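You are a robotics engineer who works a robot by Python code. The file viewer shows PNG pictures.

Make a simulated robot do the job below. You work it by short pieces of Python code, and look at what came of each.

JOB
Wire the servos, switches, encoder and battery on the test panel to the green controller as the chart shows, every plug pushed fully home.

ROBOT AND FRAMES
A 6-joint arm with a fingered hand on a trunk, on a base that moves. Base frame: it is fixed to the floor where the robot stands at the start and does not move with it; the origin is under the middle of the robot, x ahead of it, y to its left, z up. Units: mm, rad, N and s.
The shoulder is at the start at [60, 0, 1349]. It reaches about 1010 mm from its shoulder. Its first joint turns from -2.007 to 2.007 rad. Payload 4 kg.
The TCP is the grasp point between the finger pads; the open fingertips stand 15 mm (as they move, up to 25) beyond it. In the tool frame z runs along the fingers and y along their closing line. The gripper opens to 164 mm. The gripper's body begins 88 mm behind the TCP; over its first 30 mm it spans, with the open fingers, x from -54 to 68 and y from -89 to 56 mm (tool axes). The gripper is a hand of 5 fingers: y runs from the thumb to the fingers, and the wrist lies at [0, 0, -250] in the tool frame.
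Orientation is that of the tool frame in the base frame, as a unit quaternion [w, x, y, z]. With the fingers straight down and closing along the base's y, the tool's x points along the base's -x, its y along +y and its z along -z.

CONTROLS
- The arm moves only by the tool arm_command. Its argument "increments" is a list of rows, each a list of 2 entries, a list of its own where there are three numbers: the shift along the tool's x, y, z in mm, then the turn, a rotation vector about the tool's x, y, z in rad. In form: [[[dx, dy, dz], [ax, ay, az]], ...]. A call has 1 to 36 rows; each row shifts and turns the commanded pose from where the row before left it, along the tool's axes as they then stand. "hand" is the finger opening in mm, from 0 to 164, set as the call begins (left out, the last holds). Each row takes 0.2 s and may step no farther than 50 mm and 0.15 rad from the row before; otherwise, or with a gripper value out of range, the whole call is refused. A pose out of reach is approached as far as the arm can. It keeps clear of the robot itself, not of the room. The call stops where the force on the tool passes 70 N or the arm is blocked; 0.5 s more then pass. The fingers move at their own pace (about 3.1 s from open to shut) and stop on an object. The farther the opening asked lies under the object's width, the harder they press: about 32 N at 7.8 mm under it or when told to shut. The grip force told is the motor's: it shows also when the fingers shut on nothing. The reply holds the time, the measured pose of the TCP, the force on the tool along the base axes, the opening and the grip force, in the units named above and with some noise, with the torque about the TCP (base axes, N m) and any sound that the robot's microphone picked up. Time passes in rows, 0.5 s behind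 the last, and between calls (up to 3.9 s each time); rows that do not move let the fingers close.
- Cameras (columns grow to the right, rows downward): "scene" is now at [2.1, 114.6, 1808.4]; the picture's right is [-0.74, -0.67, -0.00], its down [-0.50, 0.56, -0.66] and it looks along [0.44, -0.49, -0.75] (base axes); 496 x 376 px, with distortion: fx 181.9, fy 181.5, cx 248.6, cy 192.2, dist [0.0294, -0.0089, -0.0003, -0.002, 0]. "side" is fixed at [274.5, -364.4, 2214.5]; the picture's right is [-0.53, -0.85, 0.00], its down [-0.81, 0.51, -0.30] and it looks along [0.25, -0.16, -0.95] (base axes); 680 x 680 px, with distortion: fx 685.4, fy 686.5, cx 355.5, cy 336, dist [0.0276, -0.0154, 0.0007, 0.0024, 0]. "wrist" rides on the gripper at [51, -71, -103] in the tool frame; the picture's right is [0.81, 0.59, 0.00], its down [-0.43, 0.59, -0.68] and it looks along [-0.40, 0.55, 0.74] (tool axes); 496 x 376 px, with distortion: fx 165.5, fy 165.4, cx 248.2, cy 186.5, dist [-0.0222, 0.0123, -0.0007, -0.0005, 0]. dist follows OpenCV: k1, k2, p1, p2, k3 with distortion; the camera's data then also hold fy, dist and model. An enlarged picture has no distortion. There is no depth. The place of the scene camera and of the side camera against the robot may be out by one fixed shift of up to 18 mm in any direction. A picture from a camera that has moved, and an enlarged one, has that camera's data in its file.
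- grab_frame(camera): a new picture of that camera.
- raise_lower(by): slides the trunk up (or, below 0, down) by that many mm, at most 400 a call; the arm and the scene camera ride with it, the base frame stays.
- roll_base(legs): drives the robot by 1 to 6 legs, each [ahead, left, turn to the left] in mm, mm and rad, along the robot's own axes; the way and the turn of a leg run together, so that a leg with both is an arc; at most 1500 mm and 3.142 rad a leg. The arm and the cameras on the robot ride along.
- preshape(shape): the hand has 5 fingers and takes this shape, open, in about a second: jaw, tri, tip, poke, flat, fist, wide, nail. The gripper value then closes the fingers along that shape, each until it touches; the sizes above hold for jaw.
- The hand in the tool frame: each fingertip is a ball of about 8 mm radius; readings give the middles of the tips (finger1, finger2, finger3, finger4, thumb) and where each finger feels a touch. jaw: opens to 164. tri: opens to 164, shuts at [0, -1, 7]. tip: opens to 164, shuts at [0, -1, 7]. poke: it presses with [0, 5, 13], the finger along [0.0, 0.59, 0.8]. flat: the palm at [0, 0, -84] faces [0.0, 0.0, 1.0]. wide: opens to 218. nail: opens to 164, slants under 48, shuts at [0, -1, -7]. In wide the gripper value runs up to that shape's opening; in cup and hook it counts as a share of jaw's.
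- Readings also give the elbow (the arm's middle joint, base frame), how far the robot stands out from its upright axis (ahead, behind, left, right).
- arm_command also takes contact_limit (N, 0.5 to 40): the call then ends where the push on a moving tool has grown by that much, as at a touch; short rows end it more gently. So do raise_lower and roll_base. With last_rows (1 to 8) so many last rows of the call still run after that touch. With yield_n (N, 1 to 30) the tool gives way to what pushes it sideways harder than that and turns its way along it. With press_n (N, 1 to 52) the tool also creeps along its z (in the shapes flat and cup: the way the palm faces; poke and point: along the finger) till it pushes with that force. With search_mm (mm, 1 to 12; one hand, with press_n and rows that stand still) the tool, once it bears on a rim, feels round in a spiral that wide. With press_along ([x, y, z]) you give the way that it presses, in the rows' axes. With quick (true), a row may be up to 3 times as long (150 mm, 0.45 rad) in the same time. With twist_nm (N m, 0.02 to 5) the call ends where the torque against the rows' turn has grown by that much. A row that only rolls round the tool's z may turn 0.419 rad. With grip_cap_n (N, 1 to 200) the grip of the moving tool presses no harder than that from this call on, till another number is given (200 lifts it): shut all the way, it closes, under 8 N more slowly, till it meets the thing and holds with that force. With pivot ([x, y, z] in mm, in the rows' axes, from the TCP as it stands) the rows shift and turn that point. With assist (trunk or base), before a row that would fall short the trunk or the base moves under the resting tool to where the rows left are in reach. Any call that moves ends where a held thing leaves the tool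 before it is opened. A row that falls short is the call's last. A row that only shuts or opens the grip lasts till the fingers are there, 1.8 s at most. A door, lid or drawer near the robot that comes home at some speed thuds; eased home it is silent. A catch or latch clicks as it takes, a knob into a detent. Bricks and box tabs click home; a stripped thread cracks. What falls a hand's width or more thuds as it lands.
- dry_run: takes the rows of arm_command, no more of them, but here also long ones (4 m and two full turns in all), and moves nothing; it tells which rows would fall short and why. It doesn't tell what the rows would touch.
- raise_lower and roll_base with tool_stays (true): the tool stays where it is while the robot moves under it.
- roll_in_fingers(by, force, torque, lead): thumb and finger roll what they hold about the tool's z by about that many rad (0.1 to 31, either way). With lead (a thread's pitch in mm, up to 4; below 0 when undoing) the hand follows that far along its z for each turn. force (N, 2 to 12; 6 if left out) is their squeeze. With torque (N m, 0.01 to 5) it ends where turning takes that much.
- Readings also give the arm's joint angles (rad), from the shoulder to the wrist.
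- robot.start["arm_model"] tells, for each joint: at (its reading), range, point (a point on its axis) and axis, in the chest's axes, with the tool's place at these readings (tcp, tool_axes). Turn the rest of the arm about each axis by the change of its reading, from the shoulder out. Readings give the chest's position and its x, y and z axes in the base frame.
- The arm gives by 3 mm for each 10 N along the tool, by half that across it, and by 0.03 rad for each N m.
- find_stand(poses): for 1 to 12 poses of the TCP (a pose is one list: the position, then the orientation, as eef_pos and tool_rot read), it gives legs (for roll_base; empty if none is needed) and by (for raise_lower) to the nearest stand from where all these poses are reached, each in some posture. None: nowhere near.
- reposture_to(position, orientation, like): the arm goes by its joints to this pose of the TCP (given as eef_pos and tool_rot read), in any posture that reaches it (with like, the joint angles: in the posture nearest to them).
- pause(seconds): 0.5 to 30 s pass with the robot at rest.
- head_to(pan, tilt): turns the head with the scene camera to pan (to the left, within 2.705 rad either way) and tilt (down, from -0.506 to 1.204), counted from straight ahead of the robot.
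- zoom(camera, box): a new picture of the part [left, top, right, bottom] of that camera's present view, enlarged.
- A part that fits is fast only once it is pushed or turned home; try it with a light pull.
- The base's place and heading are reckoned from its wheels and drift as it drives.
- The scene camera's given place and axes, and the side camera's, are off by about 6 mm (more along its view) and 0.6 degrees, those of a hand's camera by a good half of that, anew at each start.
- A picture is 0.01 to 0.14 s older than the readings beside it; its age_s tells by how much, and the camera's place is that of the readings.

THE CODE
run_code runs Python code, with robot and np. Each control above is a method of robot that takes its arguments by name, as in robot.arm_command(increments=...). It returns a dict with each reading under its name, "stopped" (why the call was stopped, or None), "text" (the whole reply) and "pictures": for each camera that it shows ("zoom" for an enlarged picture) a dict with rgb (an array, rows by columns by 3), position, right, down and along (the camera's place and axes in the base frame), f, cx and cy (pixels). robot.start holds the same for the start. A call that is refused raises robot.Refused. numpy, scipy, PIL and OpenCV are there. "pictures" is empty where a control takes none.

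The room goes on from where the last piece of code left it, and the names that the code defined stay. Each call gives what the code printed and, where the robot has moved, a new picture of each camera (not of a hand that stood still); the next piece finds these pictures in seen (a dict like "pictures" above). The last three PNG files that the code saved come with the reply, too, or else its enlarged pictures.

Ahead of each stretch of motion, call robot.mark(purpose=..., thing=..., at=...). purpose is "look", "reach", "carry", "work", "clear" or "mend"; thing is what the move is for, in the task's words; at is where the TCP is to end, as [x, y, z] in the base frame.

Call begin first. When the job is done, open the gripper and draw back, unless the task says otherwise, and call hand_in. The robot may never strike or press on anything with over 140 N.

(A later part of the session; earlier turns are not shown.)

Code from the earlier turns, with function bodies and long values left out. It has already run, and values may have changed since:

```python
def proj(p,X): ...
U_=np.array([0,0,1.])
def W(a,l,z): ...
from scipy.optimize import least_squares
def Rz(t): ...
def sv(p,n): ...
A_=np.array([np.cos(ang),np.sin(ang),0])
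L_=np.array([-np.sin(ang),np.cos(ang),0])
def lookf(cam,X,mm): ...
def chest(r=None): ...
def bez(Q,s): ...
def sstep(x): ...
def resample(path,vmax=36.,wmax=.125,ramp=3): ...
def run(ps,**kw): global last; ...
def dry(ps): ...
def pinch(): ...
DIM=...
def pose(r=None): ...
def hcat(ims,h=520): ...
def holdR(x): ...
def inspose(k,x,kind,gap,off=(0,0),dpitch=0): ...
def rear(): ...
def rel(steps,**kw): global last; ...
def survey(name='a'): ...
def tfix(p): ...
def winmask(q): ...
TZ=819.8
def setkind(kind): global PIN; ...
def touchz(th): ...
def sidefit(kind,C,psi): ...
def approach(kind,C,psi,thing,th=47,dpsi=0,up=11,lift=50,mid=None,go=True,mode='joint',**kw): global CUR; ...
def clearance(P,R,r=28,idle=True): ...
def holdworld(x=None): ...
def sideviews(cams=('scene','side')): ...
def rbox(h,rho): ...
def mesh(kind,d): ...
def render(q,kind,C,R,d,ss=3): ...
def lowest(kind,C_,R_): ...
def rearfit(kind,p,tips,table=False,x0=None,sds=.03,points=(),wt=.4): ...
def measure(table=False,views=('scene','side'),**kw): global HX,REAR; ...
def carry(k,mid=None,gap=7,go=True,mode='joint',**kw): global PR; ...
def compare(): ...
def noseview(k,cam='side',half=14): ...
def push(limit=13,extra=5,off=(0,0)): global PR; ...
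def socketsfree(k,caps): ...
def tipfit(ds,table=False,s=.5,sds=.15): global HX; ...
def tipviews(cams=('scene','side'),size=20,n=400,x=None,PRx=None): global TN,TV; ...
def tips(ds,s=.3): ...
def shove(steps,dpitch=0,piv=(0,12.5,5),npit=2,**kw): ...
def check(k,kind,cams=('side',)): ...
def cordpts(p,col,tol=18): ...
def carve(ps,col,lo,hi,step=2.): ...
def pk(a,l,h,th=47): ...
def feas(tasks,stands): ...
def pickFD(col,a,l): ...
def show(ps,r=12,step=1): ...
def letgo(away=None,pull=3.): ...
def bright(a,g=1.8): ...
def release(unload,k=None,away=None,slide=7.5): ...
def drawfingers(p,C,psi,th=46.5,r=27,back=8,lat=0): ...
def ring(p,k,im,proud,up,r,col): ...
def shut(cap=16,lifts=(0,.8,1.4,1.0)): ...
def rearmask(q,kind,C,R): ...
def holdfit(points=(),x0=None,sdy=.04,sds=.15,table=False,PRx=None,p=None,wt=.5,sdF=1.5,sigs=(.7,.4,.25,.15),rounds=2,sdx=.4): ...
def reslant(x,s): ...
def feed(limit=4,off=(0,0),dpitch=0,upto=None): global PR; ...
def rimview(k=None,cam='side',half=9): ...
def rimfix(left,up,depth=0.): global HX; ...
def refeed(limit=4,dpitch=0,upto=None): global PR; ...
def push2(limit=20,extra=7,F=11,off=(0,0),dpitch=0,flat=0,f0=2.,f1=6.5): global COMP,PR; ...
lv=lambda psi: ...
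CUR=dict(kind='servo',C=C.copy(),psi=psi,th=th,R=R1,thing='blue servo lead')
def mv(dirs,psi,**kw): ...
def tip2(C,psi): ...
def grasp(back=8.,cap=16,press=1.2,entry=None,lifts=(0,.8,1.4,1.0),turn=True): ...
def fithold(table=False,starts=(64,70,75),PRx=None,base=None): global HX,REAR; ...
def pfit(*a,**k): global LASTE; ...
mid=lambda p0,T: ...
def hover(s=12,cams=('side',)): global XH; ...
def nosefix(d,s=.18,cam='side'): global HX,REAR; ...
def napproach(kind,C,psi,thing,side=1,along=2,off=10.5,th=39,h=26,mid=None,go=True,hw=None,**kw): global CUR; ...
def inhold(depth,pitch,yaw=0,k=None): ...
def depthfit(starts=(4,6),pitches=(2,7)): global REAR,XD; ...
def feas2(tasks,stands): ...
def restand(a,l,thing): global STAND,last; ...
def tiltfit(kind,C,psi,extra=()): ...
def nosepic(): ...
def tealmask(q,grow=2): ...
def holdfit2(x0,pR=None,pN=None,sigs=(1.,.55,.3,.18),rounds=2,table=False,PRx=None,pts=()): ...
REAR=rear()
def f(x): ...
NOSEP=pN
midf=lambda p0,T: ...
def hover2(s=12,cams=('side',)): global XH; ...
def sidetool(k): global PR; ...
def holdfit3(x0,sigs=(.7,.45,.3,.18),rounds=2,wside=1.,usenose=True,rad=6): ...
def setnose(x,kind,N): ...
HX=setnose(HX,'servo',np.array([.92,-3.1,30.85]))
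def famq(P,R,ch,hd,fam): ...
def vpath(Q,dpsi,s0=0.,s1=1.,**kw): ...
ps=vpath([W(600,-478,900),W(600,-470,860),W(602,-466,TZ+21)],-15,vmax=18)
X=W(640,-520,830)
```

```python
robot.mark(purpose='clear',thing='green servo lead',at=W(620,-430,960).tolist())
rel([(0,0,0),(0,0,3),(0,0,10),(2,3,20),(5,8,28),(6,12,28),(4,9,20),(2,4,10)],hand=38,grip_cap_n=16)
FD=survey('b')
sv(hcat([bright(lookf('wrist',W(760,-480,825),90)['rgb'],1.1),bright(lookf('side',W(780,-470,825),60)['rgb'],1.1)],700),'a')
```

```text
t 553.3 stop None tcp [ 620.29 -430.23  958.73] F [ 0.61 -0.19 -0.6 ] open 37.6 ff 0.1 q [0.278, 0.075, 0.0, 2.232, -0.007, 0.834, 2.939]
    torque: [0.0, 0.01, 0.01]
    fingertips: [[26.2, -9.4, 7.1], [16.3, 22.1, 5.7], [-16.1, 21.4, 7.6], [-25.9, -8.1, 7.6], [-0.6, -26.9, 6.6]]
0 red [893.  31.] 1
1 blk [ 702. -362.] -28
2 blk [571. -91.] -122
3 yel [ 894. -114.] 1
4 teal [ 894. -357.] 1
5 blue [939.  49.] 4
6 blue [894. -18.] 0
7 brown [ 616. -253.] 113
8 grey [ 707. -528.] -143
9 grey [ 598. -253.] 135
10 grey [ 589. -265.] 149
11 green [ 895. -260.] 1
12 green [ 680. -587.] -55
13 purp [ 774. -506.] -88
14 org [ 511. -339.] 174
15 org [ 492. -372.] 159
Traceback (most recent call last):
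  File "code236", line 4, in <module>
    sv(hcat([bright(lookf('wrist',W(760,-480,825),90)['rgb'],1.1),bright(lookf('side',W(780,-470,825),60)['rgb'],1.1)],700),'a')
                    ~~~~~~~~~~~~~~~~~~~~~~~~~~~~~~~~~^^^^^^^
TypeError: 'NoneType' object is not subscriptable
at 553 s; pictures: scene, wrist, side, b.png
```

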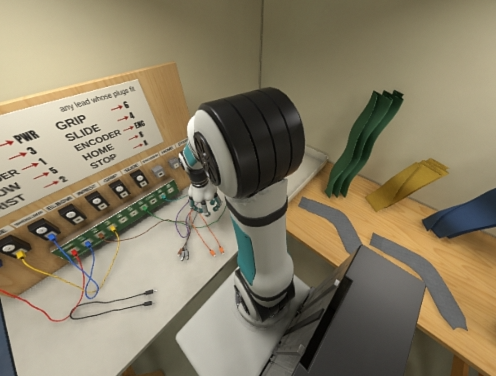

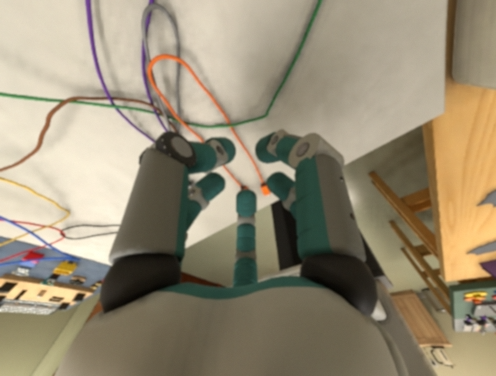

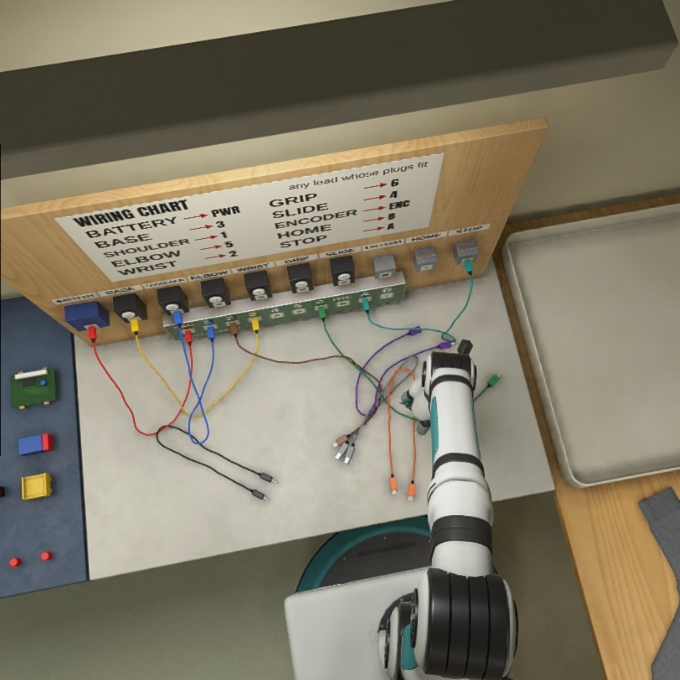

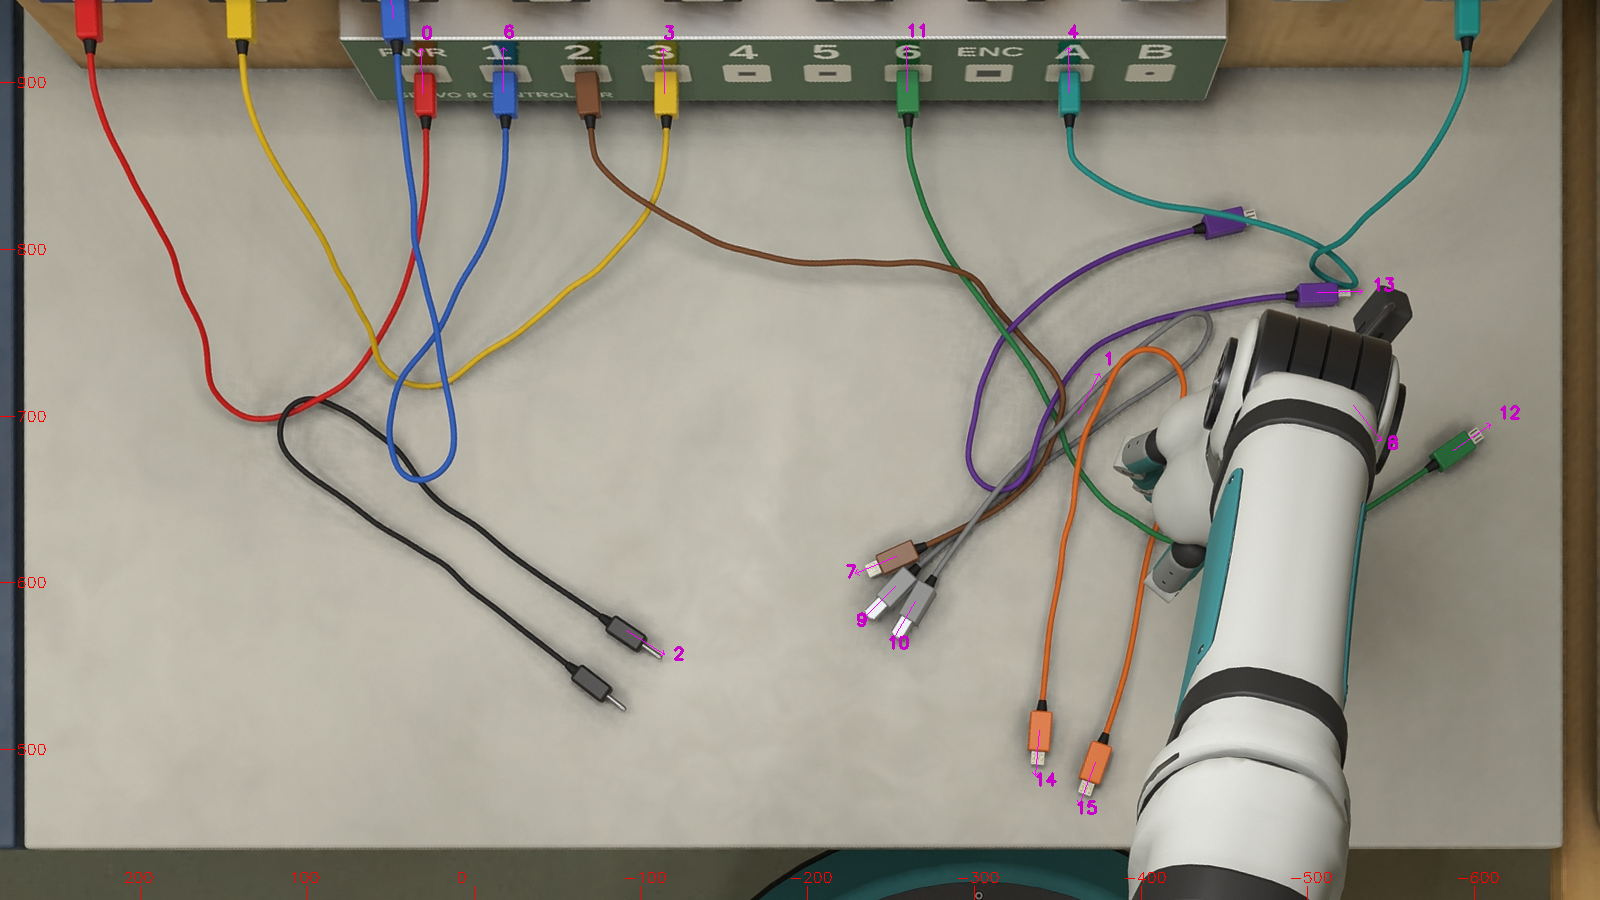

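```python
ims=[bright(lookf('side',W(a_,l_,825),s_)['rgb'],1.1) for a_,l_,s_ in ((795,-478,50),(605,-262,42),(502,-355,40))]
sv(hcat(ims,640),'a')
ims=[bright(lookf('scene',W(605,-262,825),42)['rgb'],1.2),bright(lookf('side',W(680,-587,825),30)['rgb'],1.1),bright(lookf('side',W(700,-350,825),80)['rgb'],1.1)]
sv(hcat(ims,590),'b')
```

```text
at 553 s; pictures: a.png, b.png
```

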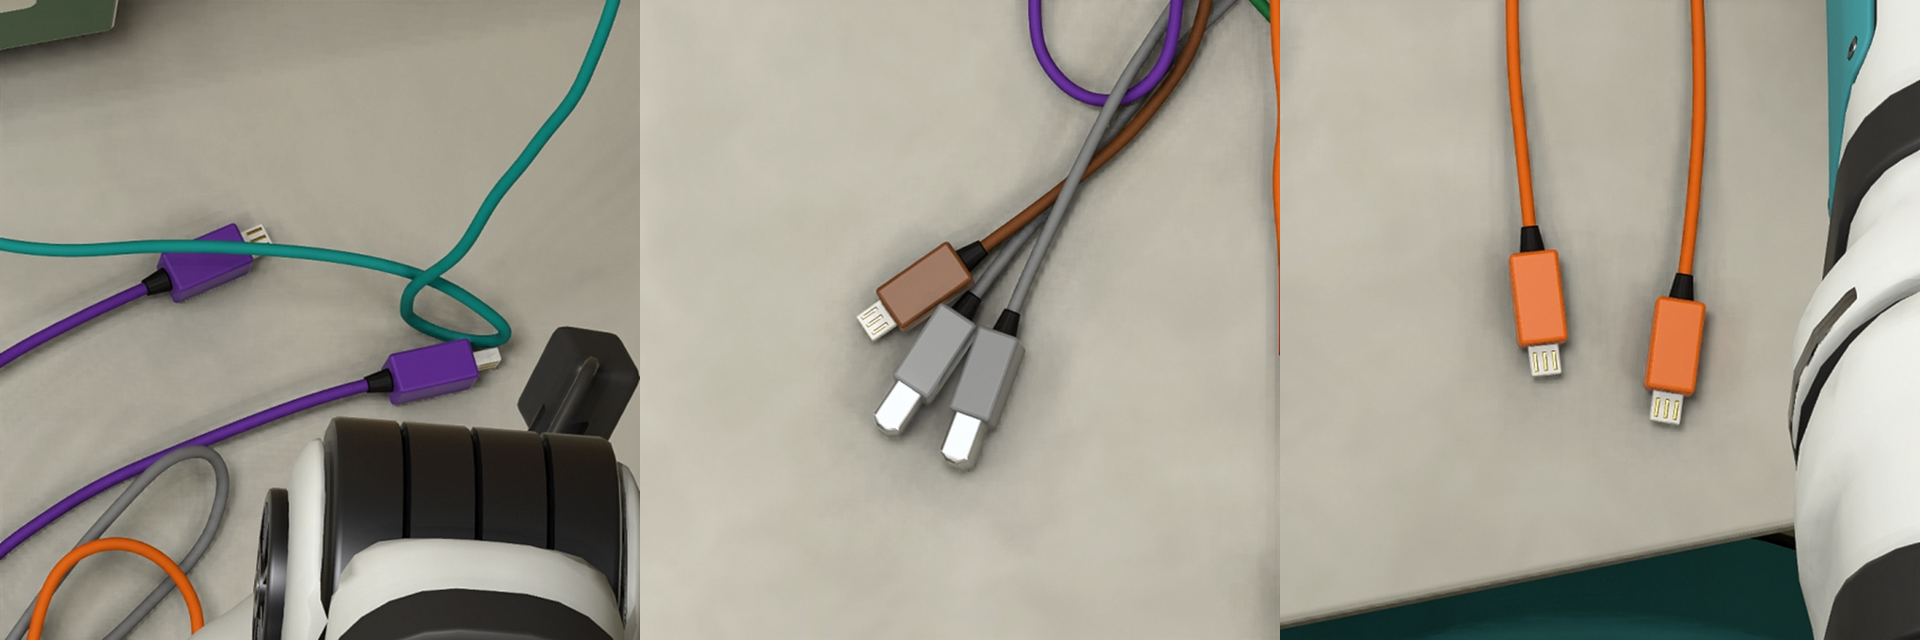

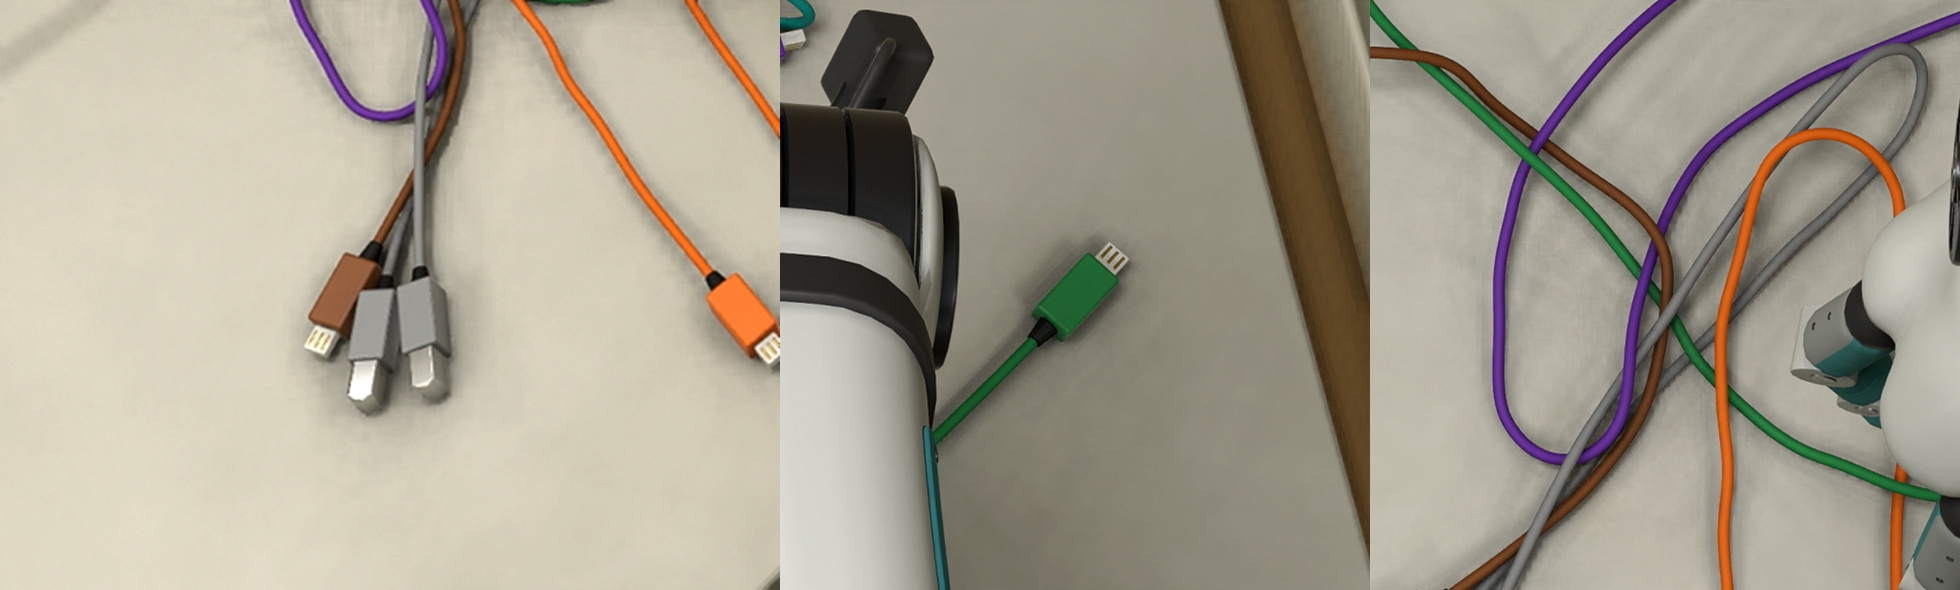

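```python
C,psi,im=pickFD('org',511,-339)
kw=dict(th=46.5,fam='+',mid=[W(600,-400,1000),W(530,-340,930)],s1=.9)
ps=approach('servo',C,psi,'orange servo lead',go=False,**kw);show(ps,27,2)
sv(hcat([im,drawfingers(lookf('side',C,60),C,psi)],700),'a')
```

```text
side fit [ 510.98 -339.2   825.5 ] 175.3 [(5824, 0.265)]
plan: 30 rows, margin 0.07 (end 0.13), max dq 0.05, table 10.7 (mid 36.8), panel 124.2, pitch -53..-3, q end [0.08 0.59 0.   2.08 0.   1.28 0.  ]
every row is in reach
[ 600. -428.  953.] [125. 155.] head -3 pitch -61 roll 0 [ 0.28  0.07  0.    2.24 -0.01  0.84  2.91]
[ 599. -422.  961.] [132. 159.] head 7 pitch -62 roll 0 [ 0.26  0.05  0.    2.24 -0.01  0.86  2.76]
[ 596. -414.  966.] [137. 156.] head 23 pitch -63 roll 1 [ 0.23  0.04  0.    2.24 -0.01  0.9   2.55]
[ 591. -406.  967.] [137. 154.] head 40 pitch -64 roll 3 [ 0.2   0.04  0.    2.24 -0.01  0.94  2.33]
[ 586. -399.  967.] [135. 159.] head 60 pitch -64 roll 5 [ 0.18  0.04  0.    2.23 -0.01  0.98  2.11]
[ 581. -392.  964.] [131. 169.] head 80 pitch -63 roll 9 [ 0.15  0.06  0.    2.23 -0.    1.01  1.89]
[ 575. -385.  959.] [125. 186.] head 98 pitch -60 roll 12 [ 0.13  0.07  0.    2.23 -0.    1.05  1.67]
[ 569. -379.  954.] [120. 207.] head 115 pitch -56 roll 16 [ 0.12  0.1   0.    2.23 -0.    1.09  1.45]
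[ 562. -372.  946.] [113. 208.] head 128 pitch -50 roll 18 [ 0.1   0.13  0.    2.22 -0.    1.13  1.23]
[ 556. -366.  937.] [104. 198.] head 140 pitch -44 roll 20 [ 0.09  0.17  0.    2.21 -0.    1.17  1.  ]
[ 549. -360.  926.] [ 93. 183.] head 150 pitch -38 roll 19 [ 0.08  0.22  0.    2.2  -0.    1.21  0.77]
[ 542. -354.  914.] [ 80. 167.] head 158 pitch -31 roll 16 [0.08 0.29 0.   2.18 0.   1.25 0.55]
[ 534. -348.  898.] [ 66. 149.] head 166 pitch -24 roll 11 [0.08 0.37 0.   2.15 0.   1.29 0.32]
[ 527. -343.  878.] [ 47. 131.] head 173 pitch -17 roll 4 [0.08 0.48 0.   2.1  0.   1.33 0.1 ]
[ 520. -340.  848.] [ 18. 128.] head 175 pitch -14 roll 0 [0.08 0.57 0.   2.08 0.   1.3  0.  ]
at 553 s; pictures: scene, wrist, side, a.png
```

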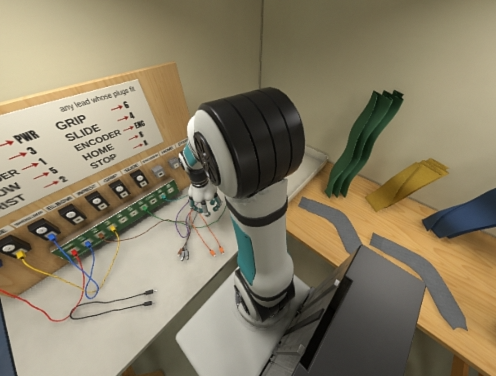

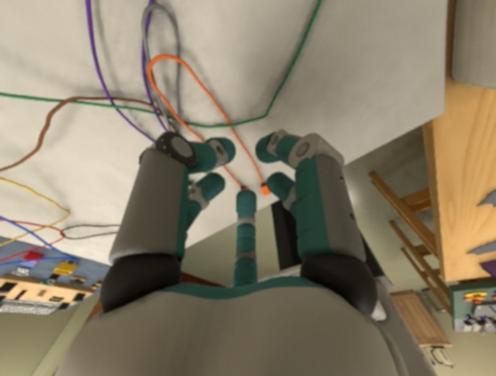

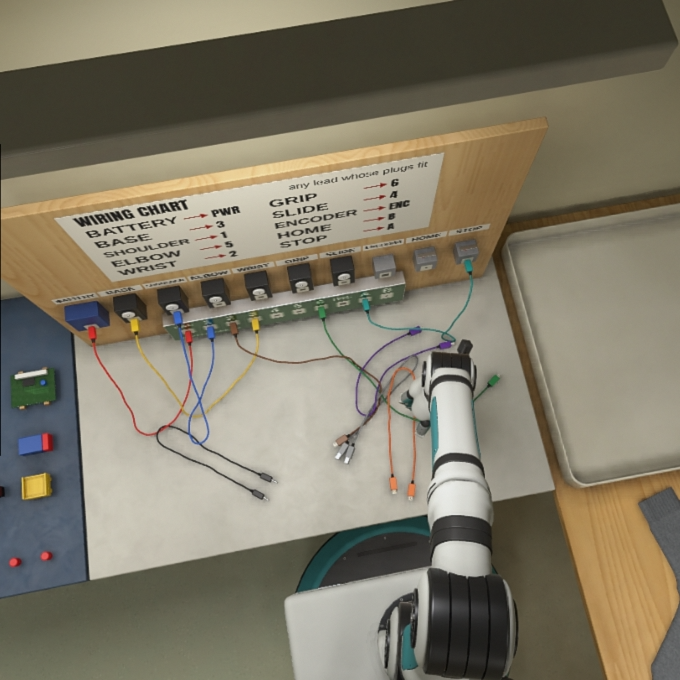

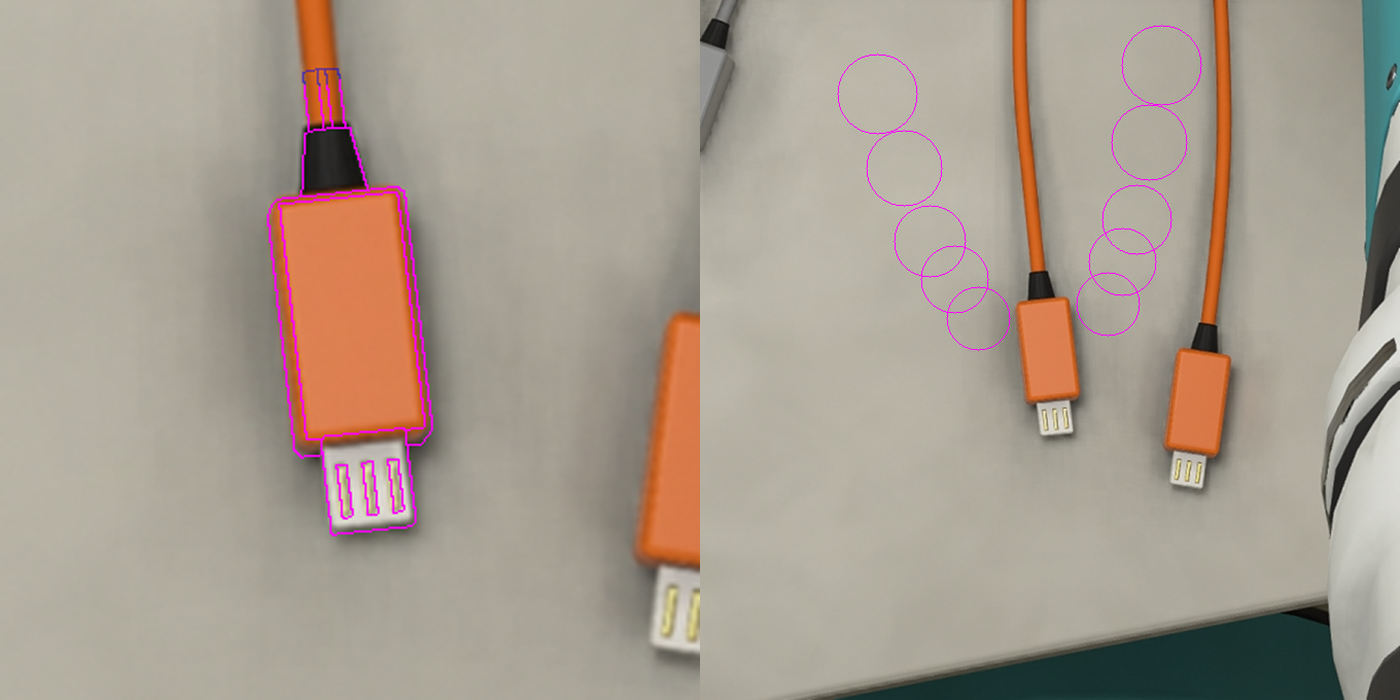

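```python
ps=approach('servo',C,psi,'orange servo lead',go=True,**kw)
x,im=tiltfit('servo',CUR['C'],CUR['psi']);sv(hcat([im,lookf('wrist',x[:3],45)],500),'a')
```

```text
plan: 30 rows, margin 0.07 (end 0.13), max dq 0.05, table 10.7 (mid 36.8), panel 124.2, pitch -53..-3, q end [0.08 0.59 0.   2.08 0.   1.28 0.  ]
every row is in reach
t 559.6 stop None tcp [ 510.21 -338.4   860.06] F [ 0.54 -0.01  0.  ] open 37.6 ff 0.1 q [0.07, 0.586, 0.0, 2.08, 0.007, 1.283, 0.007]
    torque: [0.03, 0.0, 0.01]
    fingertips: [[26.2, -9.4, 7.1], [16.3, 22.1, 5.7], [-16.1, 21.4, 7.6], [-25.9, -8.1, 7.6], [-0.6, -26.9, 6.6]]
plug [ 511.58 -337.06  825.49] 175.1 [(5672, 0.162)]
f2 [ -9.77 -14.83  14.57] f3 [-8.08 17.58 13.9 ] pinch [-7.43  1.48 15.3 ]
plug [ 511.65 -336.91  825.9 ] head, nose down, roll [174.65  -1.29   0.53] [(5563, 0.158)] [0.04 0.03 0.08] [0.13 0.33 0.29]
f2 [ -9.6  -14.75  14.16] f3 [-8.17 17.67 13.49] pinch [-7.39  1.57 14.89]
at 560 s; pictures: scene, wrist, side, a.png
```

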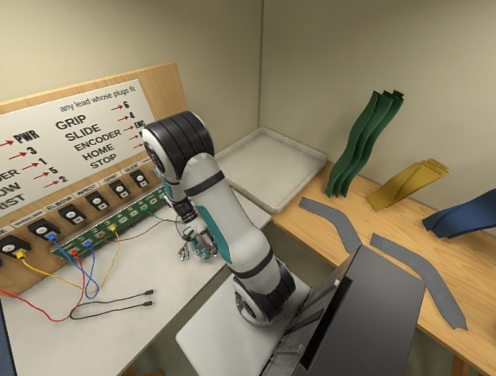

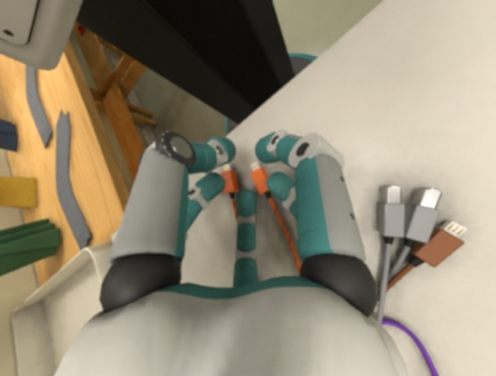

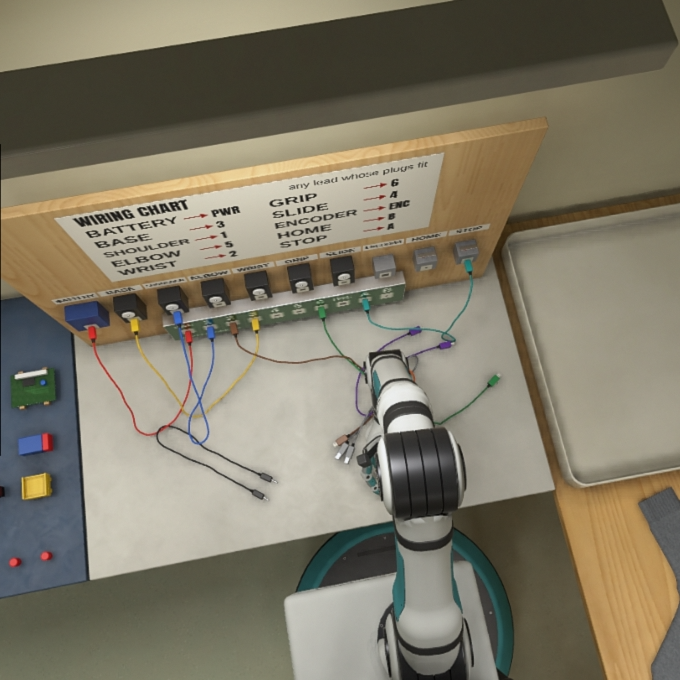

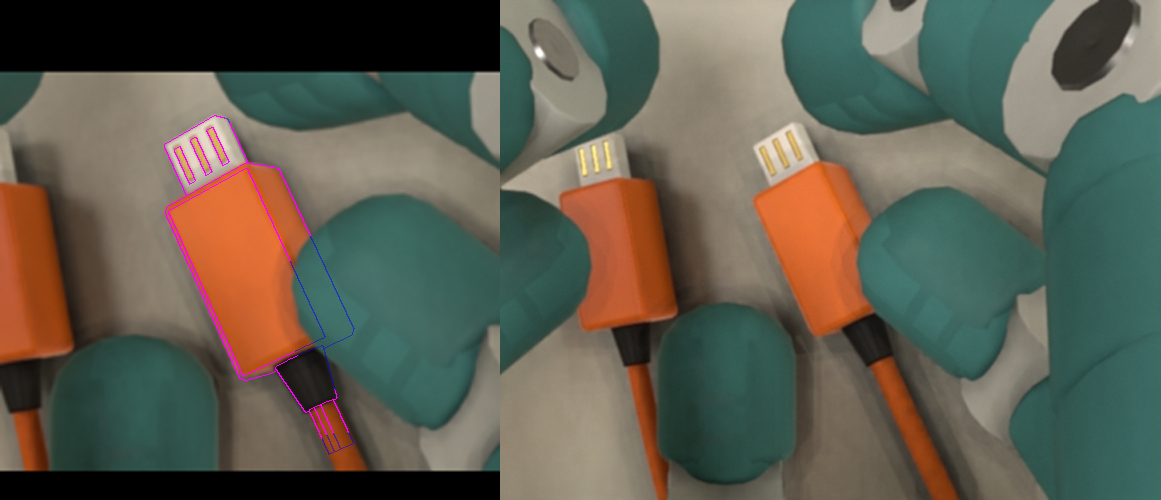

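```python
SHUT=6
def shut(cap=16,lifts=(0,.4,.7,.5)):
    rel([(0,0,z) for z in lifts],hand=SHUT,grip_cap_n=cap);print('pinch height',pinch()[2]-TZ)
def fithold2(ys=(6,9,12),s0=60,usenose=True):
    global HX,REAR,NOSEP
    REAR=rear();NOSEP=nosepic() if usenose else None;best=[]
    for y in ys:
        x,ims=holdfit2(np.r_[.2,y,13.5,0,np.radians(s0),0],REAR,NOSEP);best.append((LASTE,x,ims))
    best.sort(key=lambda b:b[0]);HX=best[0][1].copy();HX[3]=0;return best
grasp(back=7.5,cap=16,press=1.3,lifts=(0,.4,.7,.5))
sv(hcat([rear(),nosepic()],600),'a')
```

```text
t 560.5 stop None tcp [ 511.06 -337.04  848.  ] F [ 0.52 -0.23  2.8 ] open 37.6 ff 0.1 q [0.068, 0.618, 0.0, 2.073, 0.009, 1.257, 0.009]
    torque: [-0.02, 0.0, 0.0]
    fingertips: [[26.2, -9.4, 7.1], [16.3, 20.5, 6.2], [-16.0, 21.0, 5.7], [-25.9, -8.1, 7.6], [-0.6, -26.9, 6.6]]
    touch: [-, [15.9, 28.6, 10.8], [-14.7, 27.9, 11.1], -, -]
t 566.3 stop None tcp [ 510.46 -337.64  848.62] F [ 0.15  0.17 -0.4 ] open 23.9 ff 15.7 q [0.068, 0.614, 0.0, 2.075, 0.009, 1.258, 0.01]
    torque: [-0.02, -0.01, 0.0]
    fingertips: [[8.7, -2.3, 0.3], [12.4, 9.1, 3.3], [-12.0, 8.6, 2.9], [-8.6, -3.2, 0.9], [-0.2, -11.3, 1.9]]
    touch: [[6.9, -0.8, 4.2], [8.3, 6.7, 2.8], [-7.8, 6.9, 2.1], [-6.3, -2.2, 4.0], -]
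pinch height 9.550507048671761
at 568 s; pictures: scene, wrist, side, a.png
```

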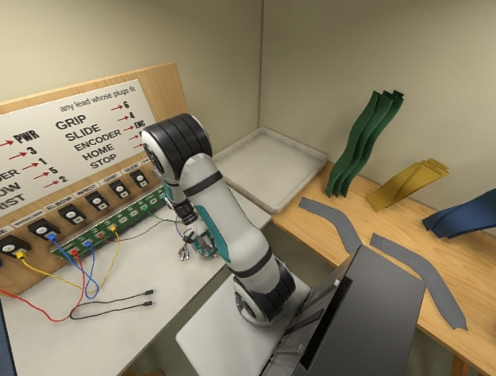

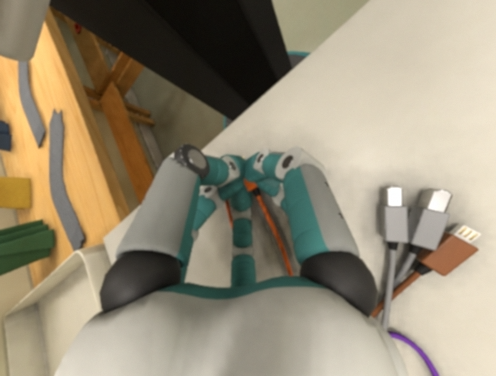

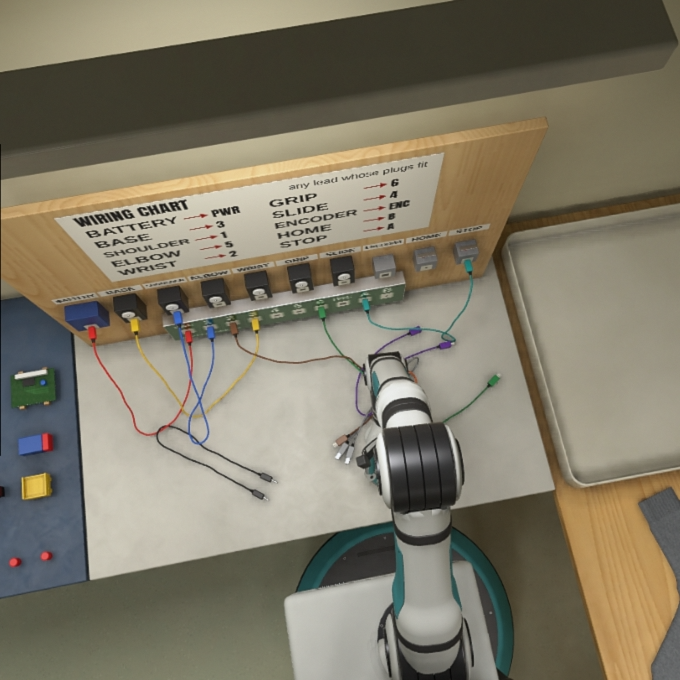

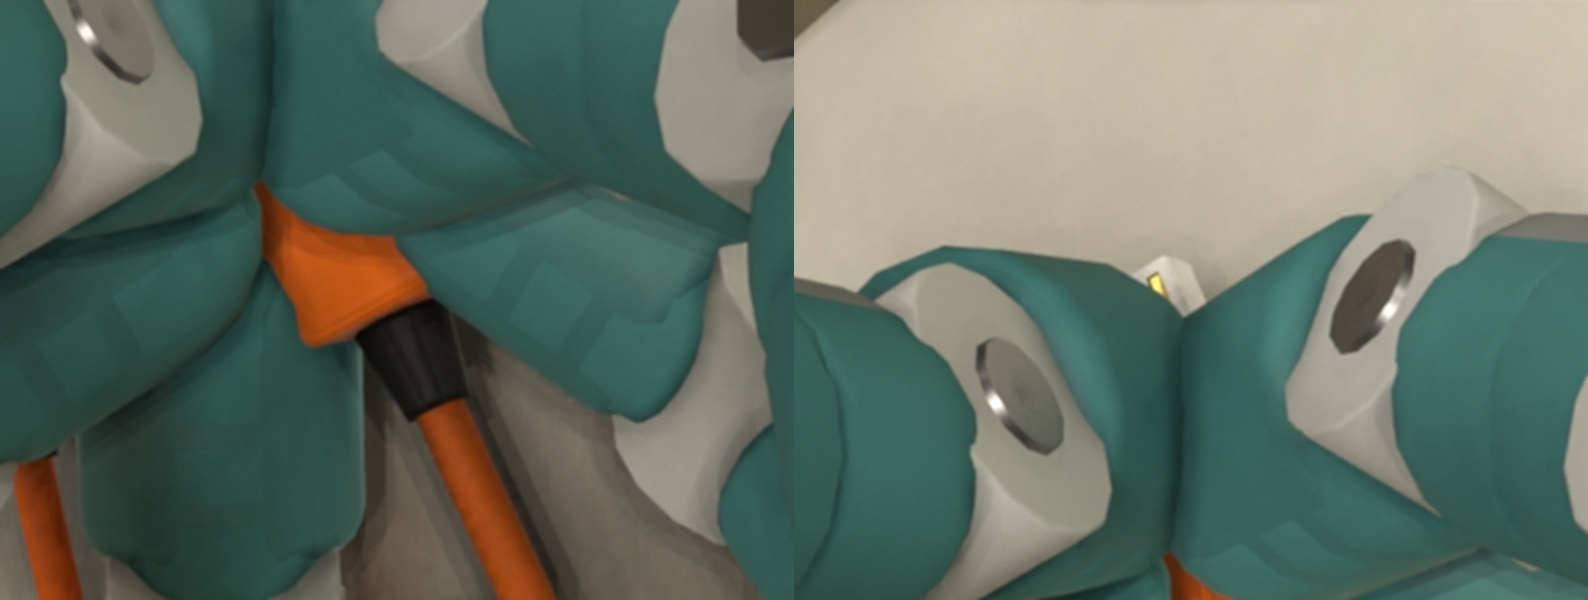

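```python
REAR=rear();pN=nosepic();qR=tfix(REAR);qN=tfix(pN)
def ptinit(uvN,uvB,kind=None):
    kind=kind or CUR['kind'];d=DIM[kind]
    def f(x):
        C_,R_=x[:3],holdR(x)
        return np.r_[(proj(qN,C_+R_@[12+d[4]-d[7],-d[5]/2,d[6]/2])-uvN)/3,(proj(qR,C_+R_@[-18.6,0,0])-uvB)/3,(x[0]-.2)/.5,x[3]/.03,x[5]/.04]
    x0=least_squares(f,np.r_[0,9,13,0,1.,0]).x;print('init',x0[:3],np.degrees(x0[3:]),f(x0));return x0
x0=ptinit(np.array([1166-794,257])/1.6,np.array([440,408])/1.6)
x1,ims=holdfit2(x0,REAR,pN,sigs=(.7,.45,.3,.18));sv(hcat(ims,600),'a')
```

```text
init [ 0.3   6.87 11.19] [ 0.04 46.43 -0.71] [-0.05  0.23 -0.06 -0.17  0.21  0.02 -0.31]
hold [ 0.12  6.52 10.34] roll,slant,yaw [ 0.07 49.69  1.91] nose [-0.55 -6.41 25.59] priors [0.39] [(4387, 0.218), (475, 0.08)] low 10.77 sd [0.16 0.14 0.16] [1.94 0.59 0.45]
at 571 s; pictures: a.png
```

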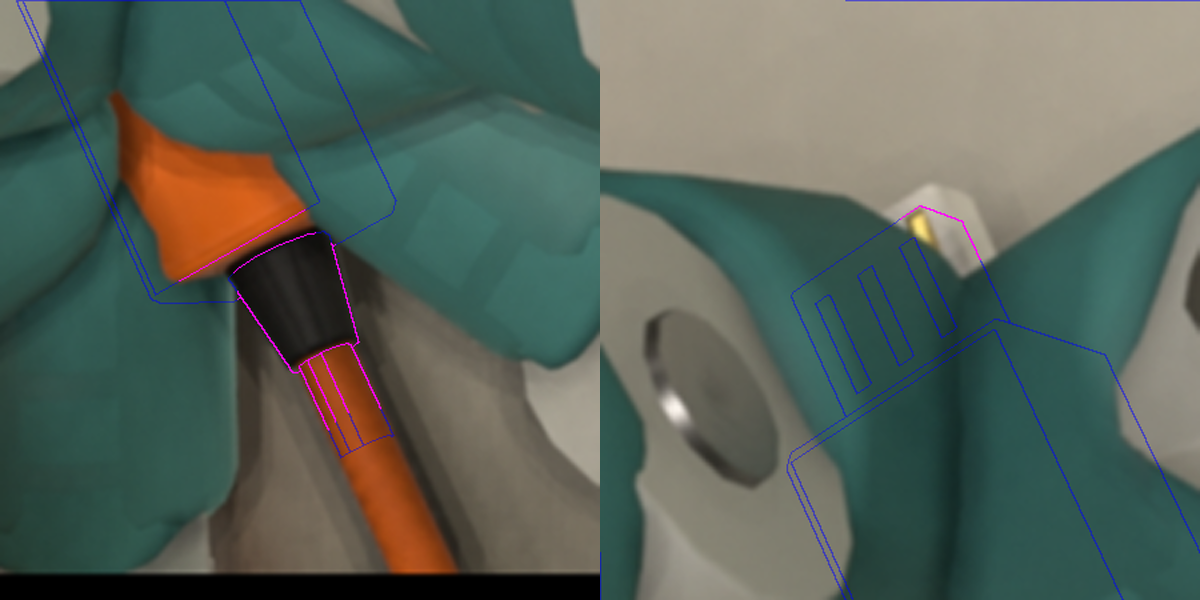

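```python
rel([(0,0,0)],hand=2.5,grip_cap_n=16)
sv(hcat([rear(),nosepic()],600),'a')
```

```text
t 577.7 stop None tcp [ 510.39 -337.61  848.52] F [ 0.03 -0.63  0.8 ] open 24.4 ff 15.9 q [0.068, 0.614, 0.0, 2.075, 0.009, 1.258, 0.01]
    mean force: [0.04, 0.13, -0.13]
    torque: [0.02, 0.0, -0.05]
    fingertips: [[8.7, -2.3, 0.3], [12.4, 9.1, 3.3], [-12.0, 8.6, 2.9], [-8.6, -3.2, 0.9], [-0.2, -11.3, 1.9]]
    touch: [[6.7, -0.6, 3.9], [7.7, 7.1, 2.9], [-7.5, 7.0, 2.0], [-6.9, -0.7, 3.9], -]
at 580 s; pictures: scene, wrist, side, a.png
```

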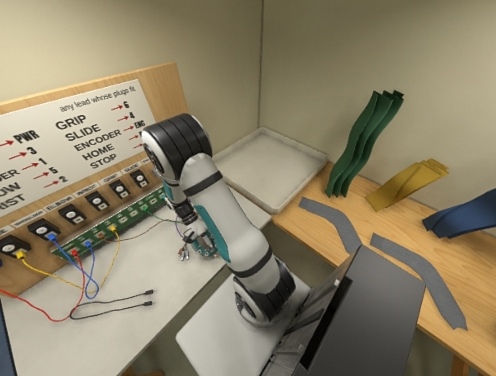

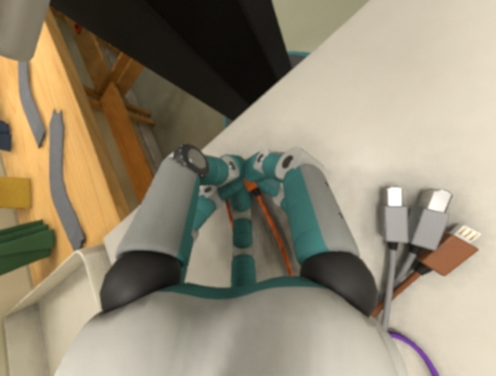

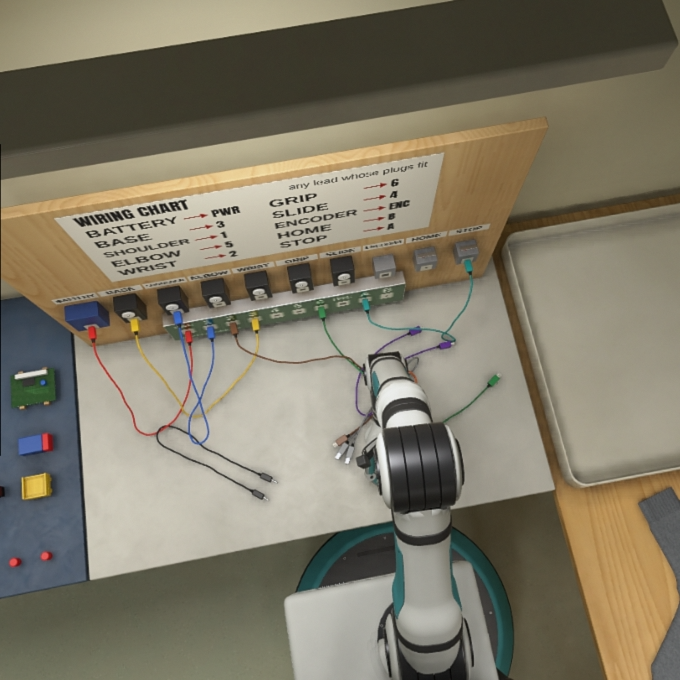

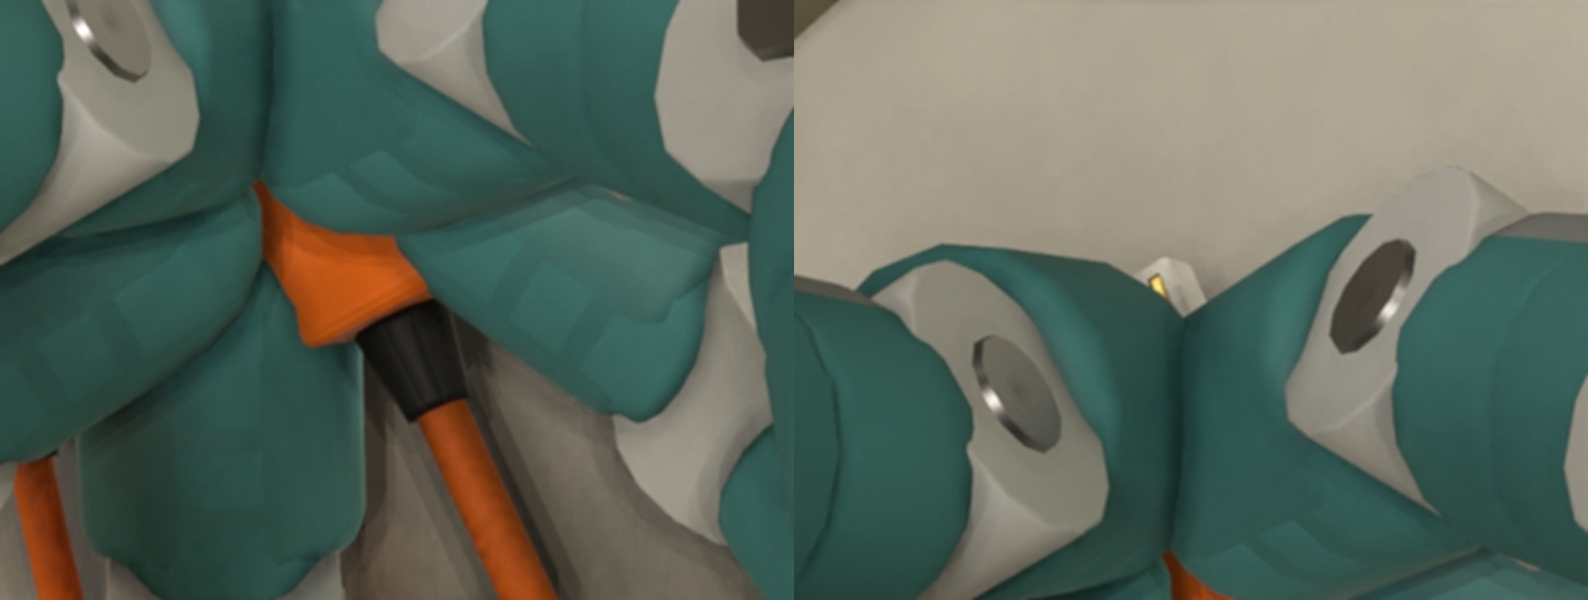

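```python
REAR=rear();pN=nosepic();qR=tfix(REAR);qN=tfix(pN)
pts=[(qN,[20,-4,2],np.array([1168-794,258])/1.6,.08)]
x1,ims=holdfit2(x0,REAR,None,sigs=(.7,.45,.3,.18),pts=pts)
def toolx(q,uv,x):
    d=q['right']*(uv[0]-q['cx'])/q['f']+q['down']*(uv[1]-q['cy'])/q['f']+q['along'];return q['position']+d*(x-q['position'][0])/d[0]
for xx in (6.5,8,9.5): 
    K=toolx(qN,np.array([1017-794,393])/1.6,xx);d=holdR(x1)[:,0];print(xx,K,'beyond front face',(K-x1[:3])@d-12,'above axis',(K-x1[:3])@holdR(x1)[:,2])
C_=pose()[0]+pose()[1]@x1[:3]
sv(hcat([ims[0],bright(lookf('side',C_+15*U_,45)['rgb'],1.2),bright(lookf('scene',C_+15*U_,45)['rgb'],1.2)],560),'a')
```

```text
hold [ 0.52  6.69 10.83] roll,slant,yaw [ 0.56 47.78 -0.33] nose [ 0.63 -6.75 25.64] priors [0.63 0.02 0.45] [(4365, 0.225)] low 10.54 sd [0.1  0.11 0.15] [1.71 0.52 0.27]
6.5 [  6.5  -23.15 -10.57] beyond front face -7.76914533541493 above axis 36.53197255604497
8 [  8.   -24.62 -13.49] beyond front face -8.932426226751879 above axis 39.60016005619659
9.5 [  9.5  -26.1  -16.41] beyond front face -10.095707118088834 above axis 42.66834755634823
at 585 s; pictures: a.png
```

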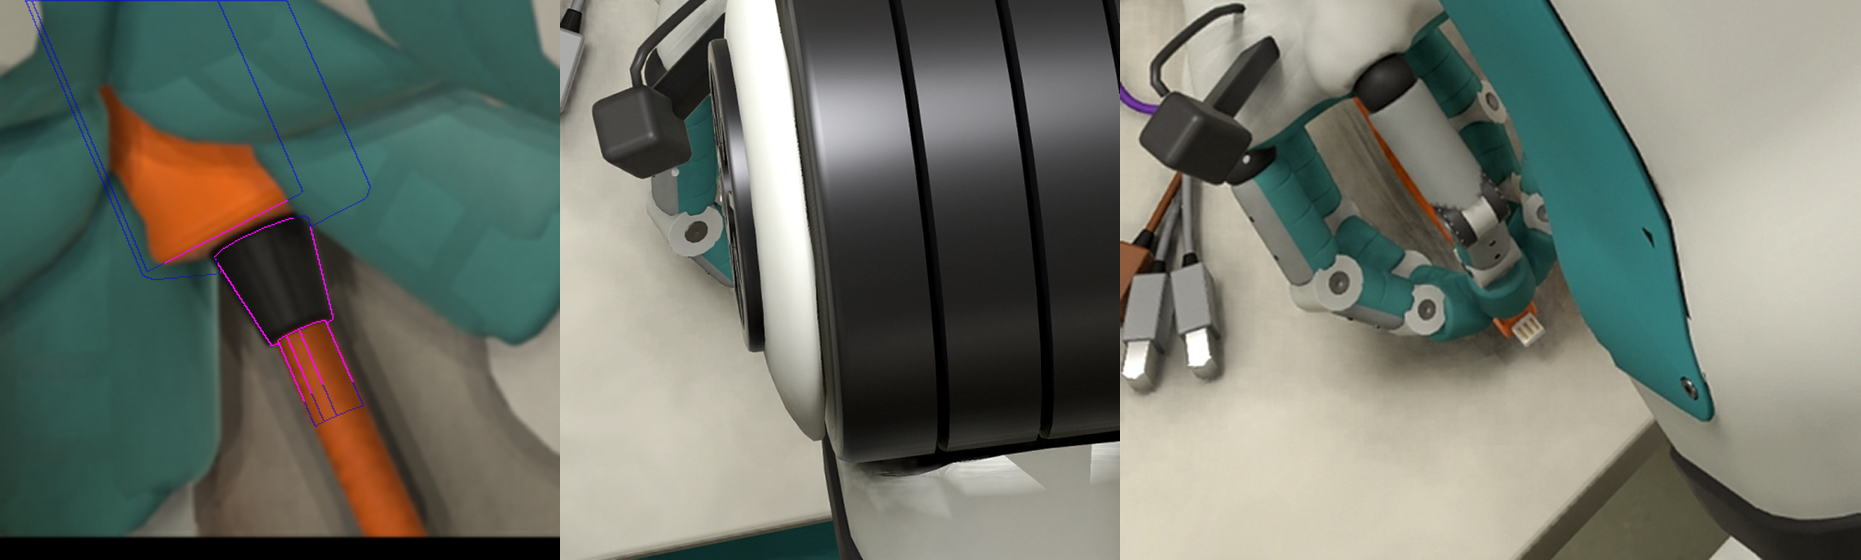

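```python
HX=x1.copy();HX[3]=0
midf=lambda p0,T:[p0+130*U_+20*A_+30*L_,T-190*A_+50*U_+25*L_]
ps=carry('4',mid=midf,gap=9,s0=.04,s1=.9,go=False,fam='-');show(ps,8,2)
for s_ in (48,56,62): print(s_,famq(*inspose('4',reslant(HX,s_),'servo',-8),*chest(),'-'))
```

```text
plan: 32 rows, margin 0.03 (end 0.40), max dq 0.05, table 3.8 (mid 39.2), panel 5.0, pitch -40..-2, q end [-0.35  0.48  0.    2.11  0.81 -0.35  2.6 ]
every row is in reach
[ 520. -337.  836.] [ 12. 128.] head 175 pitch -1 roll 0 [0.07 0.6  0.   2.08 0.01 1.27 0.01]
[ 526. -328.  859.] [ 36. 143.] head 170 pitch -7 roll 3 [0.05 0.48 0.   2.14 0.04 1.23 0.11]
[ 535. -316.  879.] [ 57. 175.] head 161 pitch -17 roll 5 [0.04 0.32 0.   2.24 0.1  1.12 0.28]
[ 545. -303.  894.] [ 70. 210.] head 150 pitch -26 roll 5 [0.02 0.19 0.   2.32 0.15 1.   0.46]
[ 556. -289.  905.] [ 80. 240.] head 136 pitch -33 roll 2 [-0.01  0.08  0.    2.39  0.21  0.88  0.64]
[ 569. -275.  913.] [ 88. 236.] head 120 pitch -37 roll -3 [-0.05  0.    0.    2.45  0.27  0.76  0.83]
[ 583. -261.  920.] [ 93. 232.] head 103 pitch -38 roll -8 [-0.09 -0.05  0.    2.49  0.33  0.63  1.03]
[ 599. -246.  924.] [ 97. 227.] head 87 pitch -36 roll -13 [-0.13 -0.08  0.    2.52  0.4   0.5   1.23]
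[ 616. -232.  926.] [100. 210.] head 72 pitch -31 roll -17 [-0.18 -0.08  0.    2.53  0.46  0.37  1.43]
[ 635. -218.  927.] [102. 192.] head 59 pitch -26 roll -18 [-0.22 -0.05  0.    2.53  0.53  0.24  1.64]
[ 657. -204.  926.] [100. 173.] head 46 pitch -20 roll -18 [-0.27 -0.01  0.    2.52  0.59  0.11  1.84]
[ 681. -192.  923.] [ 98. 153.] head 35 pitch -15 roll -15 [-0.31  0.05  0.    2.49  0.65 -0.02  2.04]
[ 709. -180.  919.] [ 93. 124.] head 23 pitch -9 roll -11 [-0.35  0.13  0.    2.44  0.72 -0.15  2.24]
[ 742. -171.  912.] [87. 92.] head 12 pitch -4 roll -6 [-0.39  0.23  0.    2.37  0.78 -0.28  2.43]
[ 785. -165.  902.] [78. 51.] head 0 pitch 0 roll 0 [-0.4   0.35  0.    2.27  0.84 -0.4   2.62]
[ 833. -166.  890.] [66. 12.] head 0 pitch 0 roll 0 [-0.36  0.46  0.    2.13  0.81 -0.36  2.6 ]
48 [-0.34  0.51  0.    2.06  0.83 -0.34  2.57]
56 [-0.35  0.53  0.    2.12  0.59 -0.54  2.82]
62 [-0.37  0.57  0.    2.15  0.51 -0.7   2.91]
at 587 s; pictures: scene, wrist, side
```

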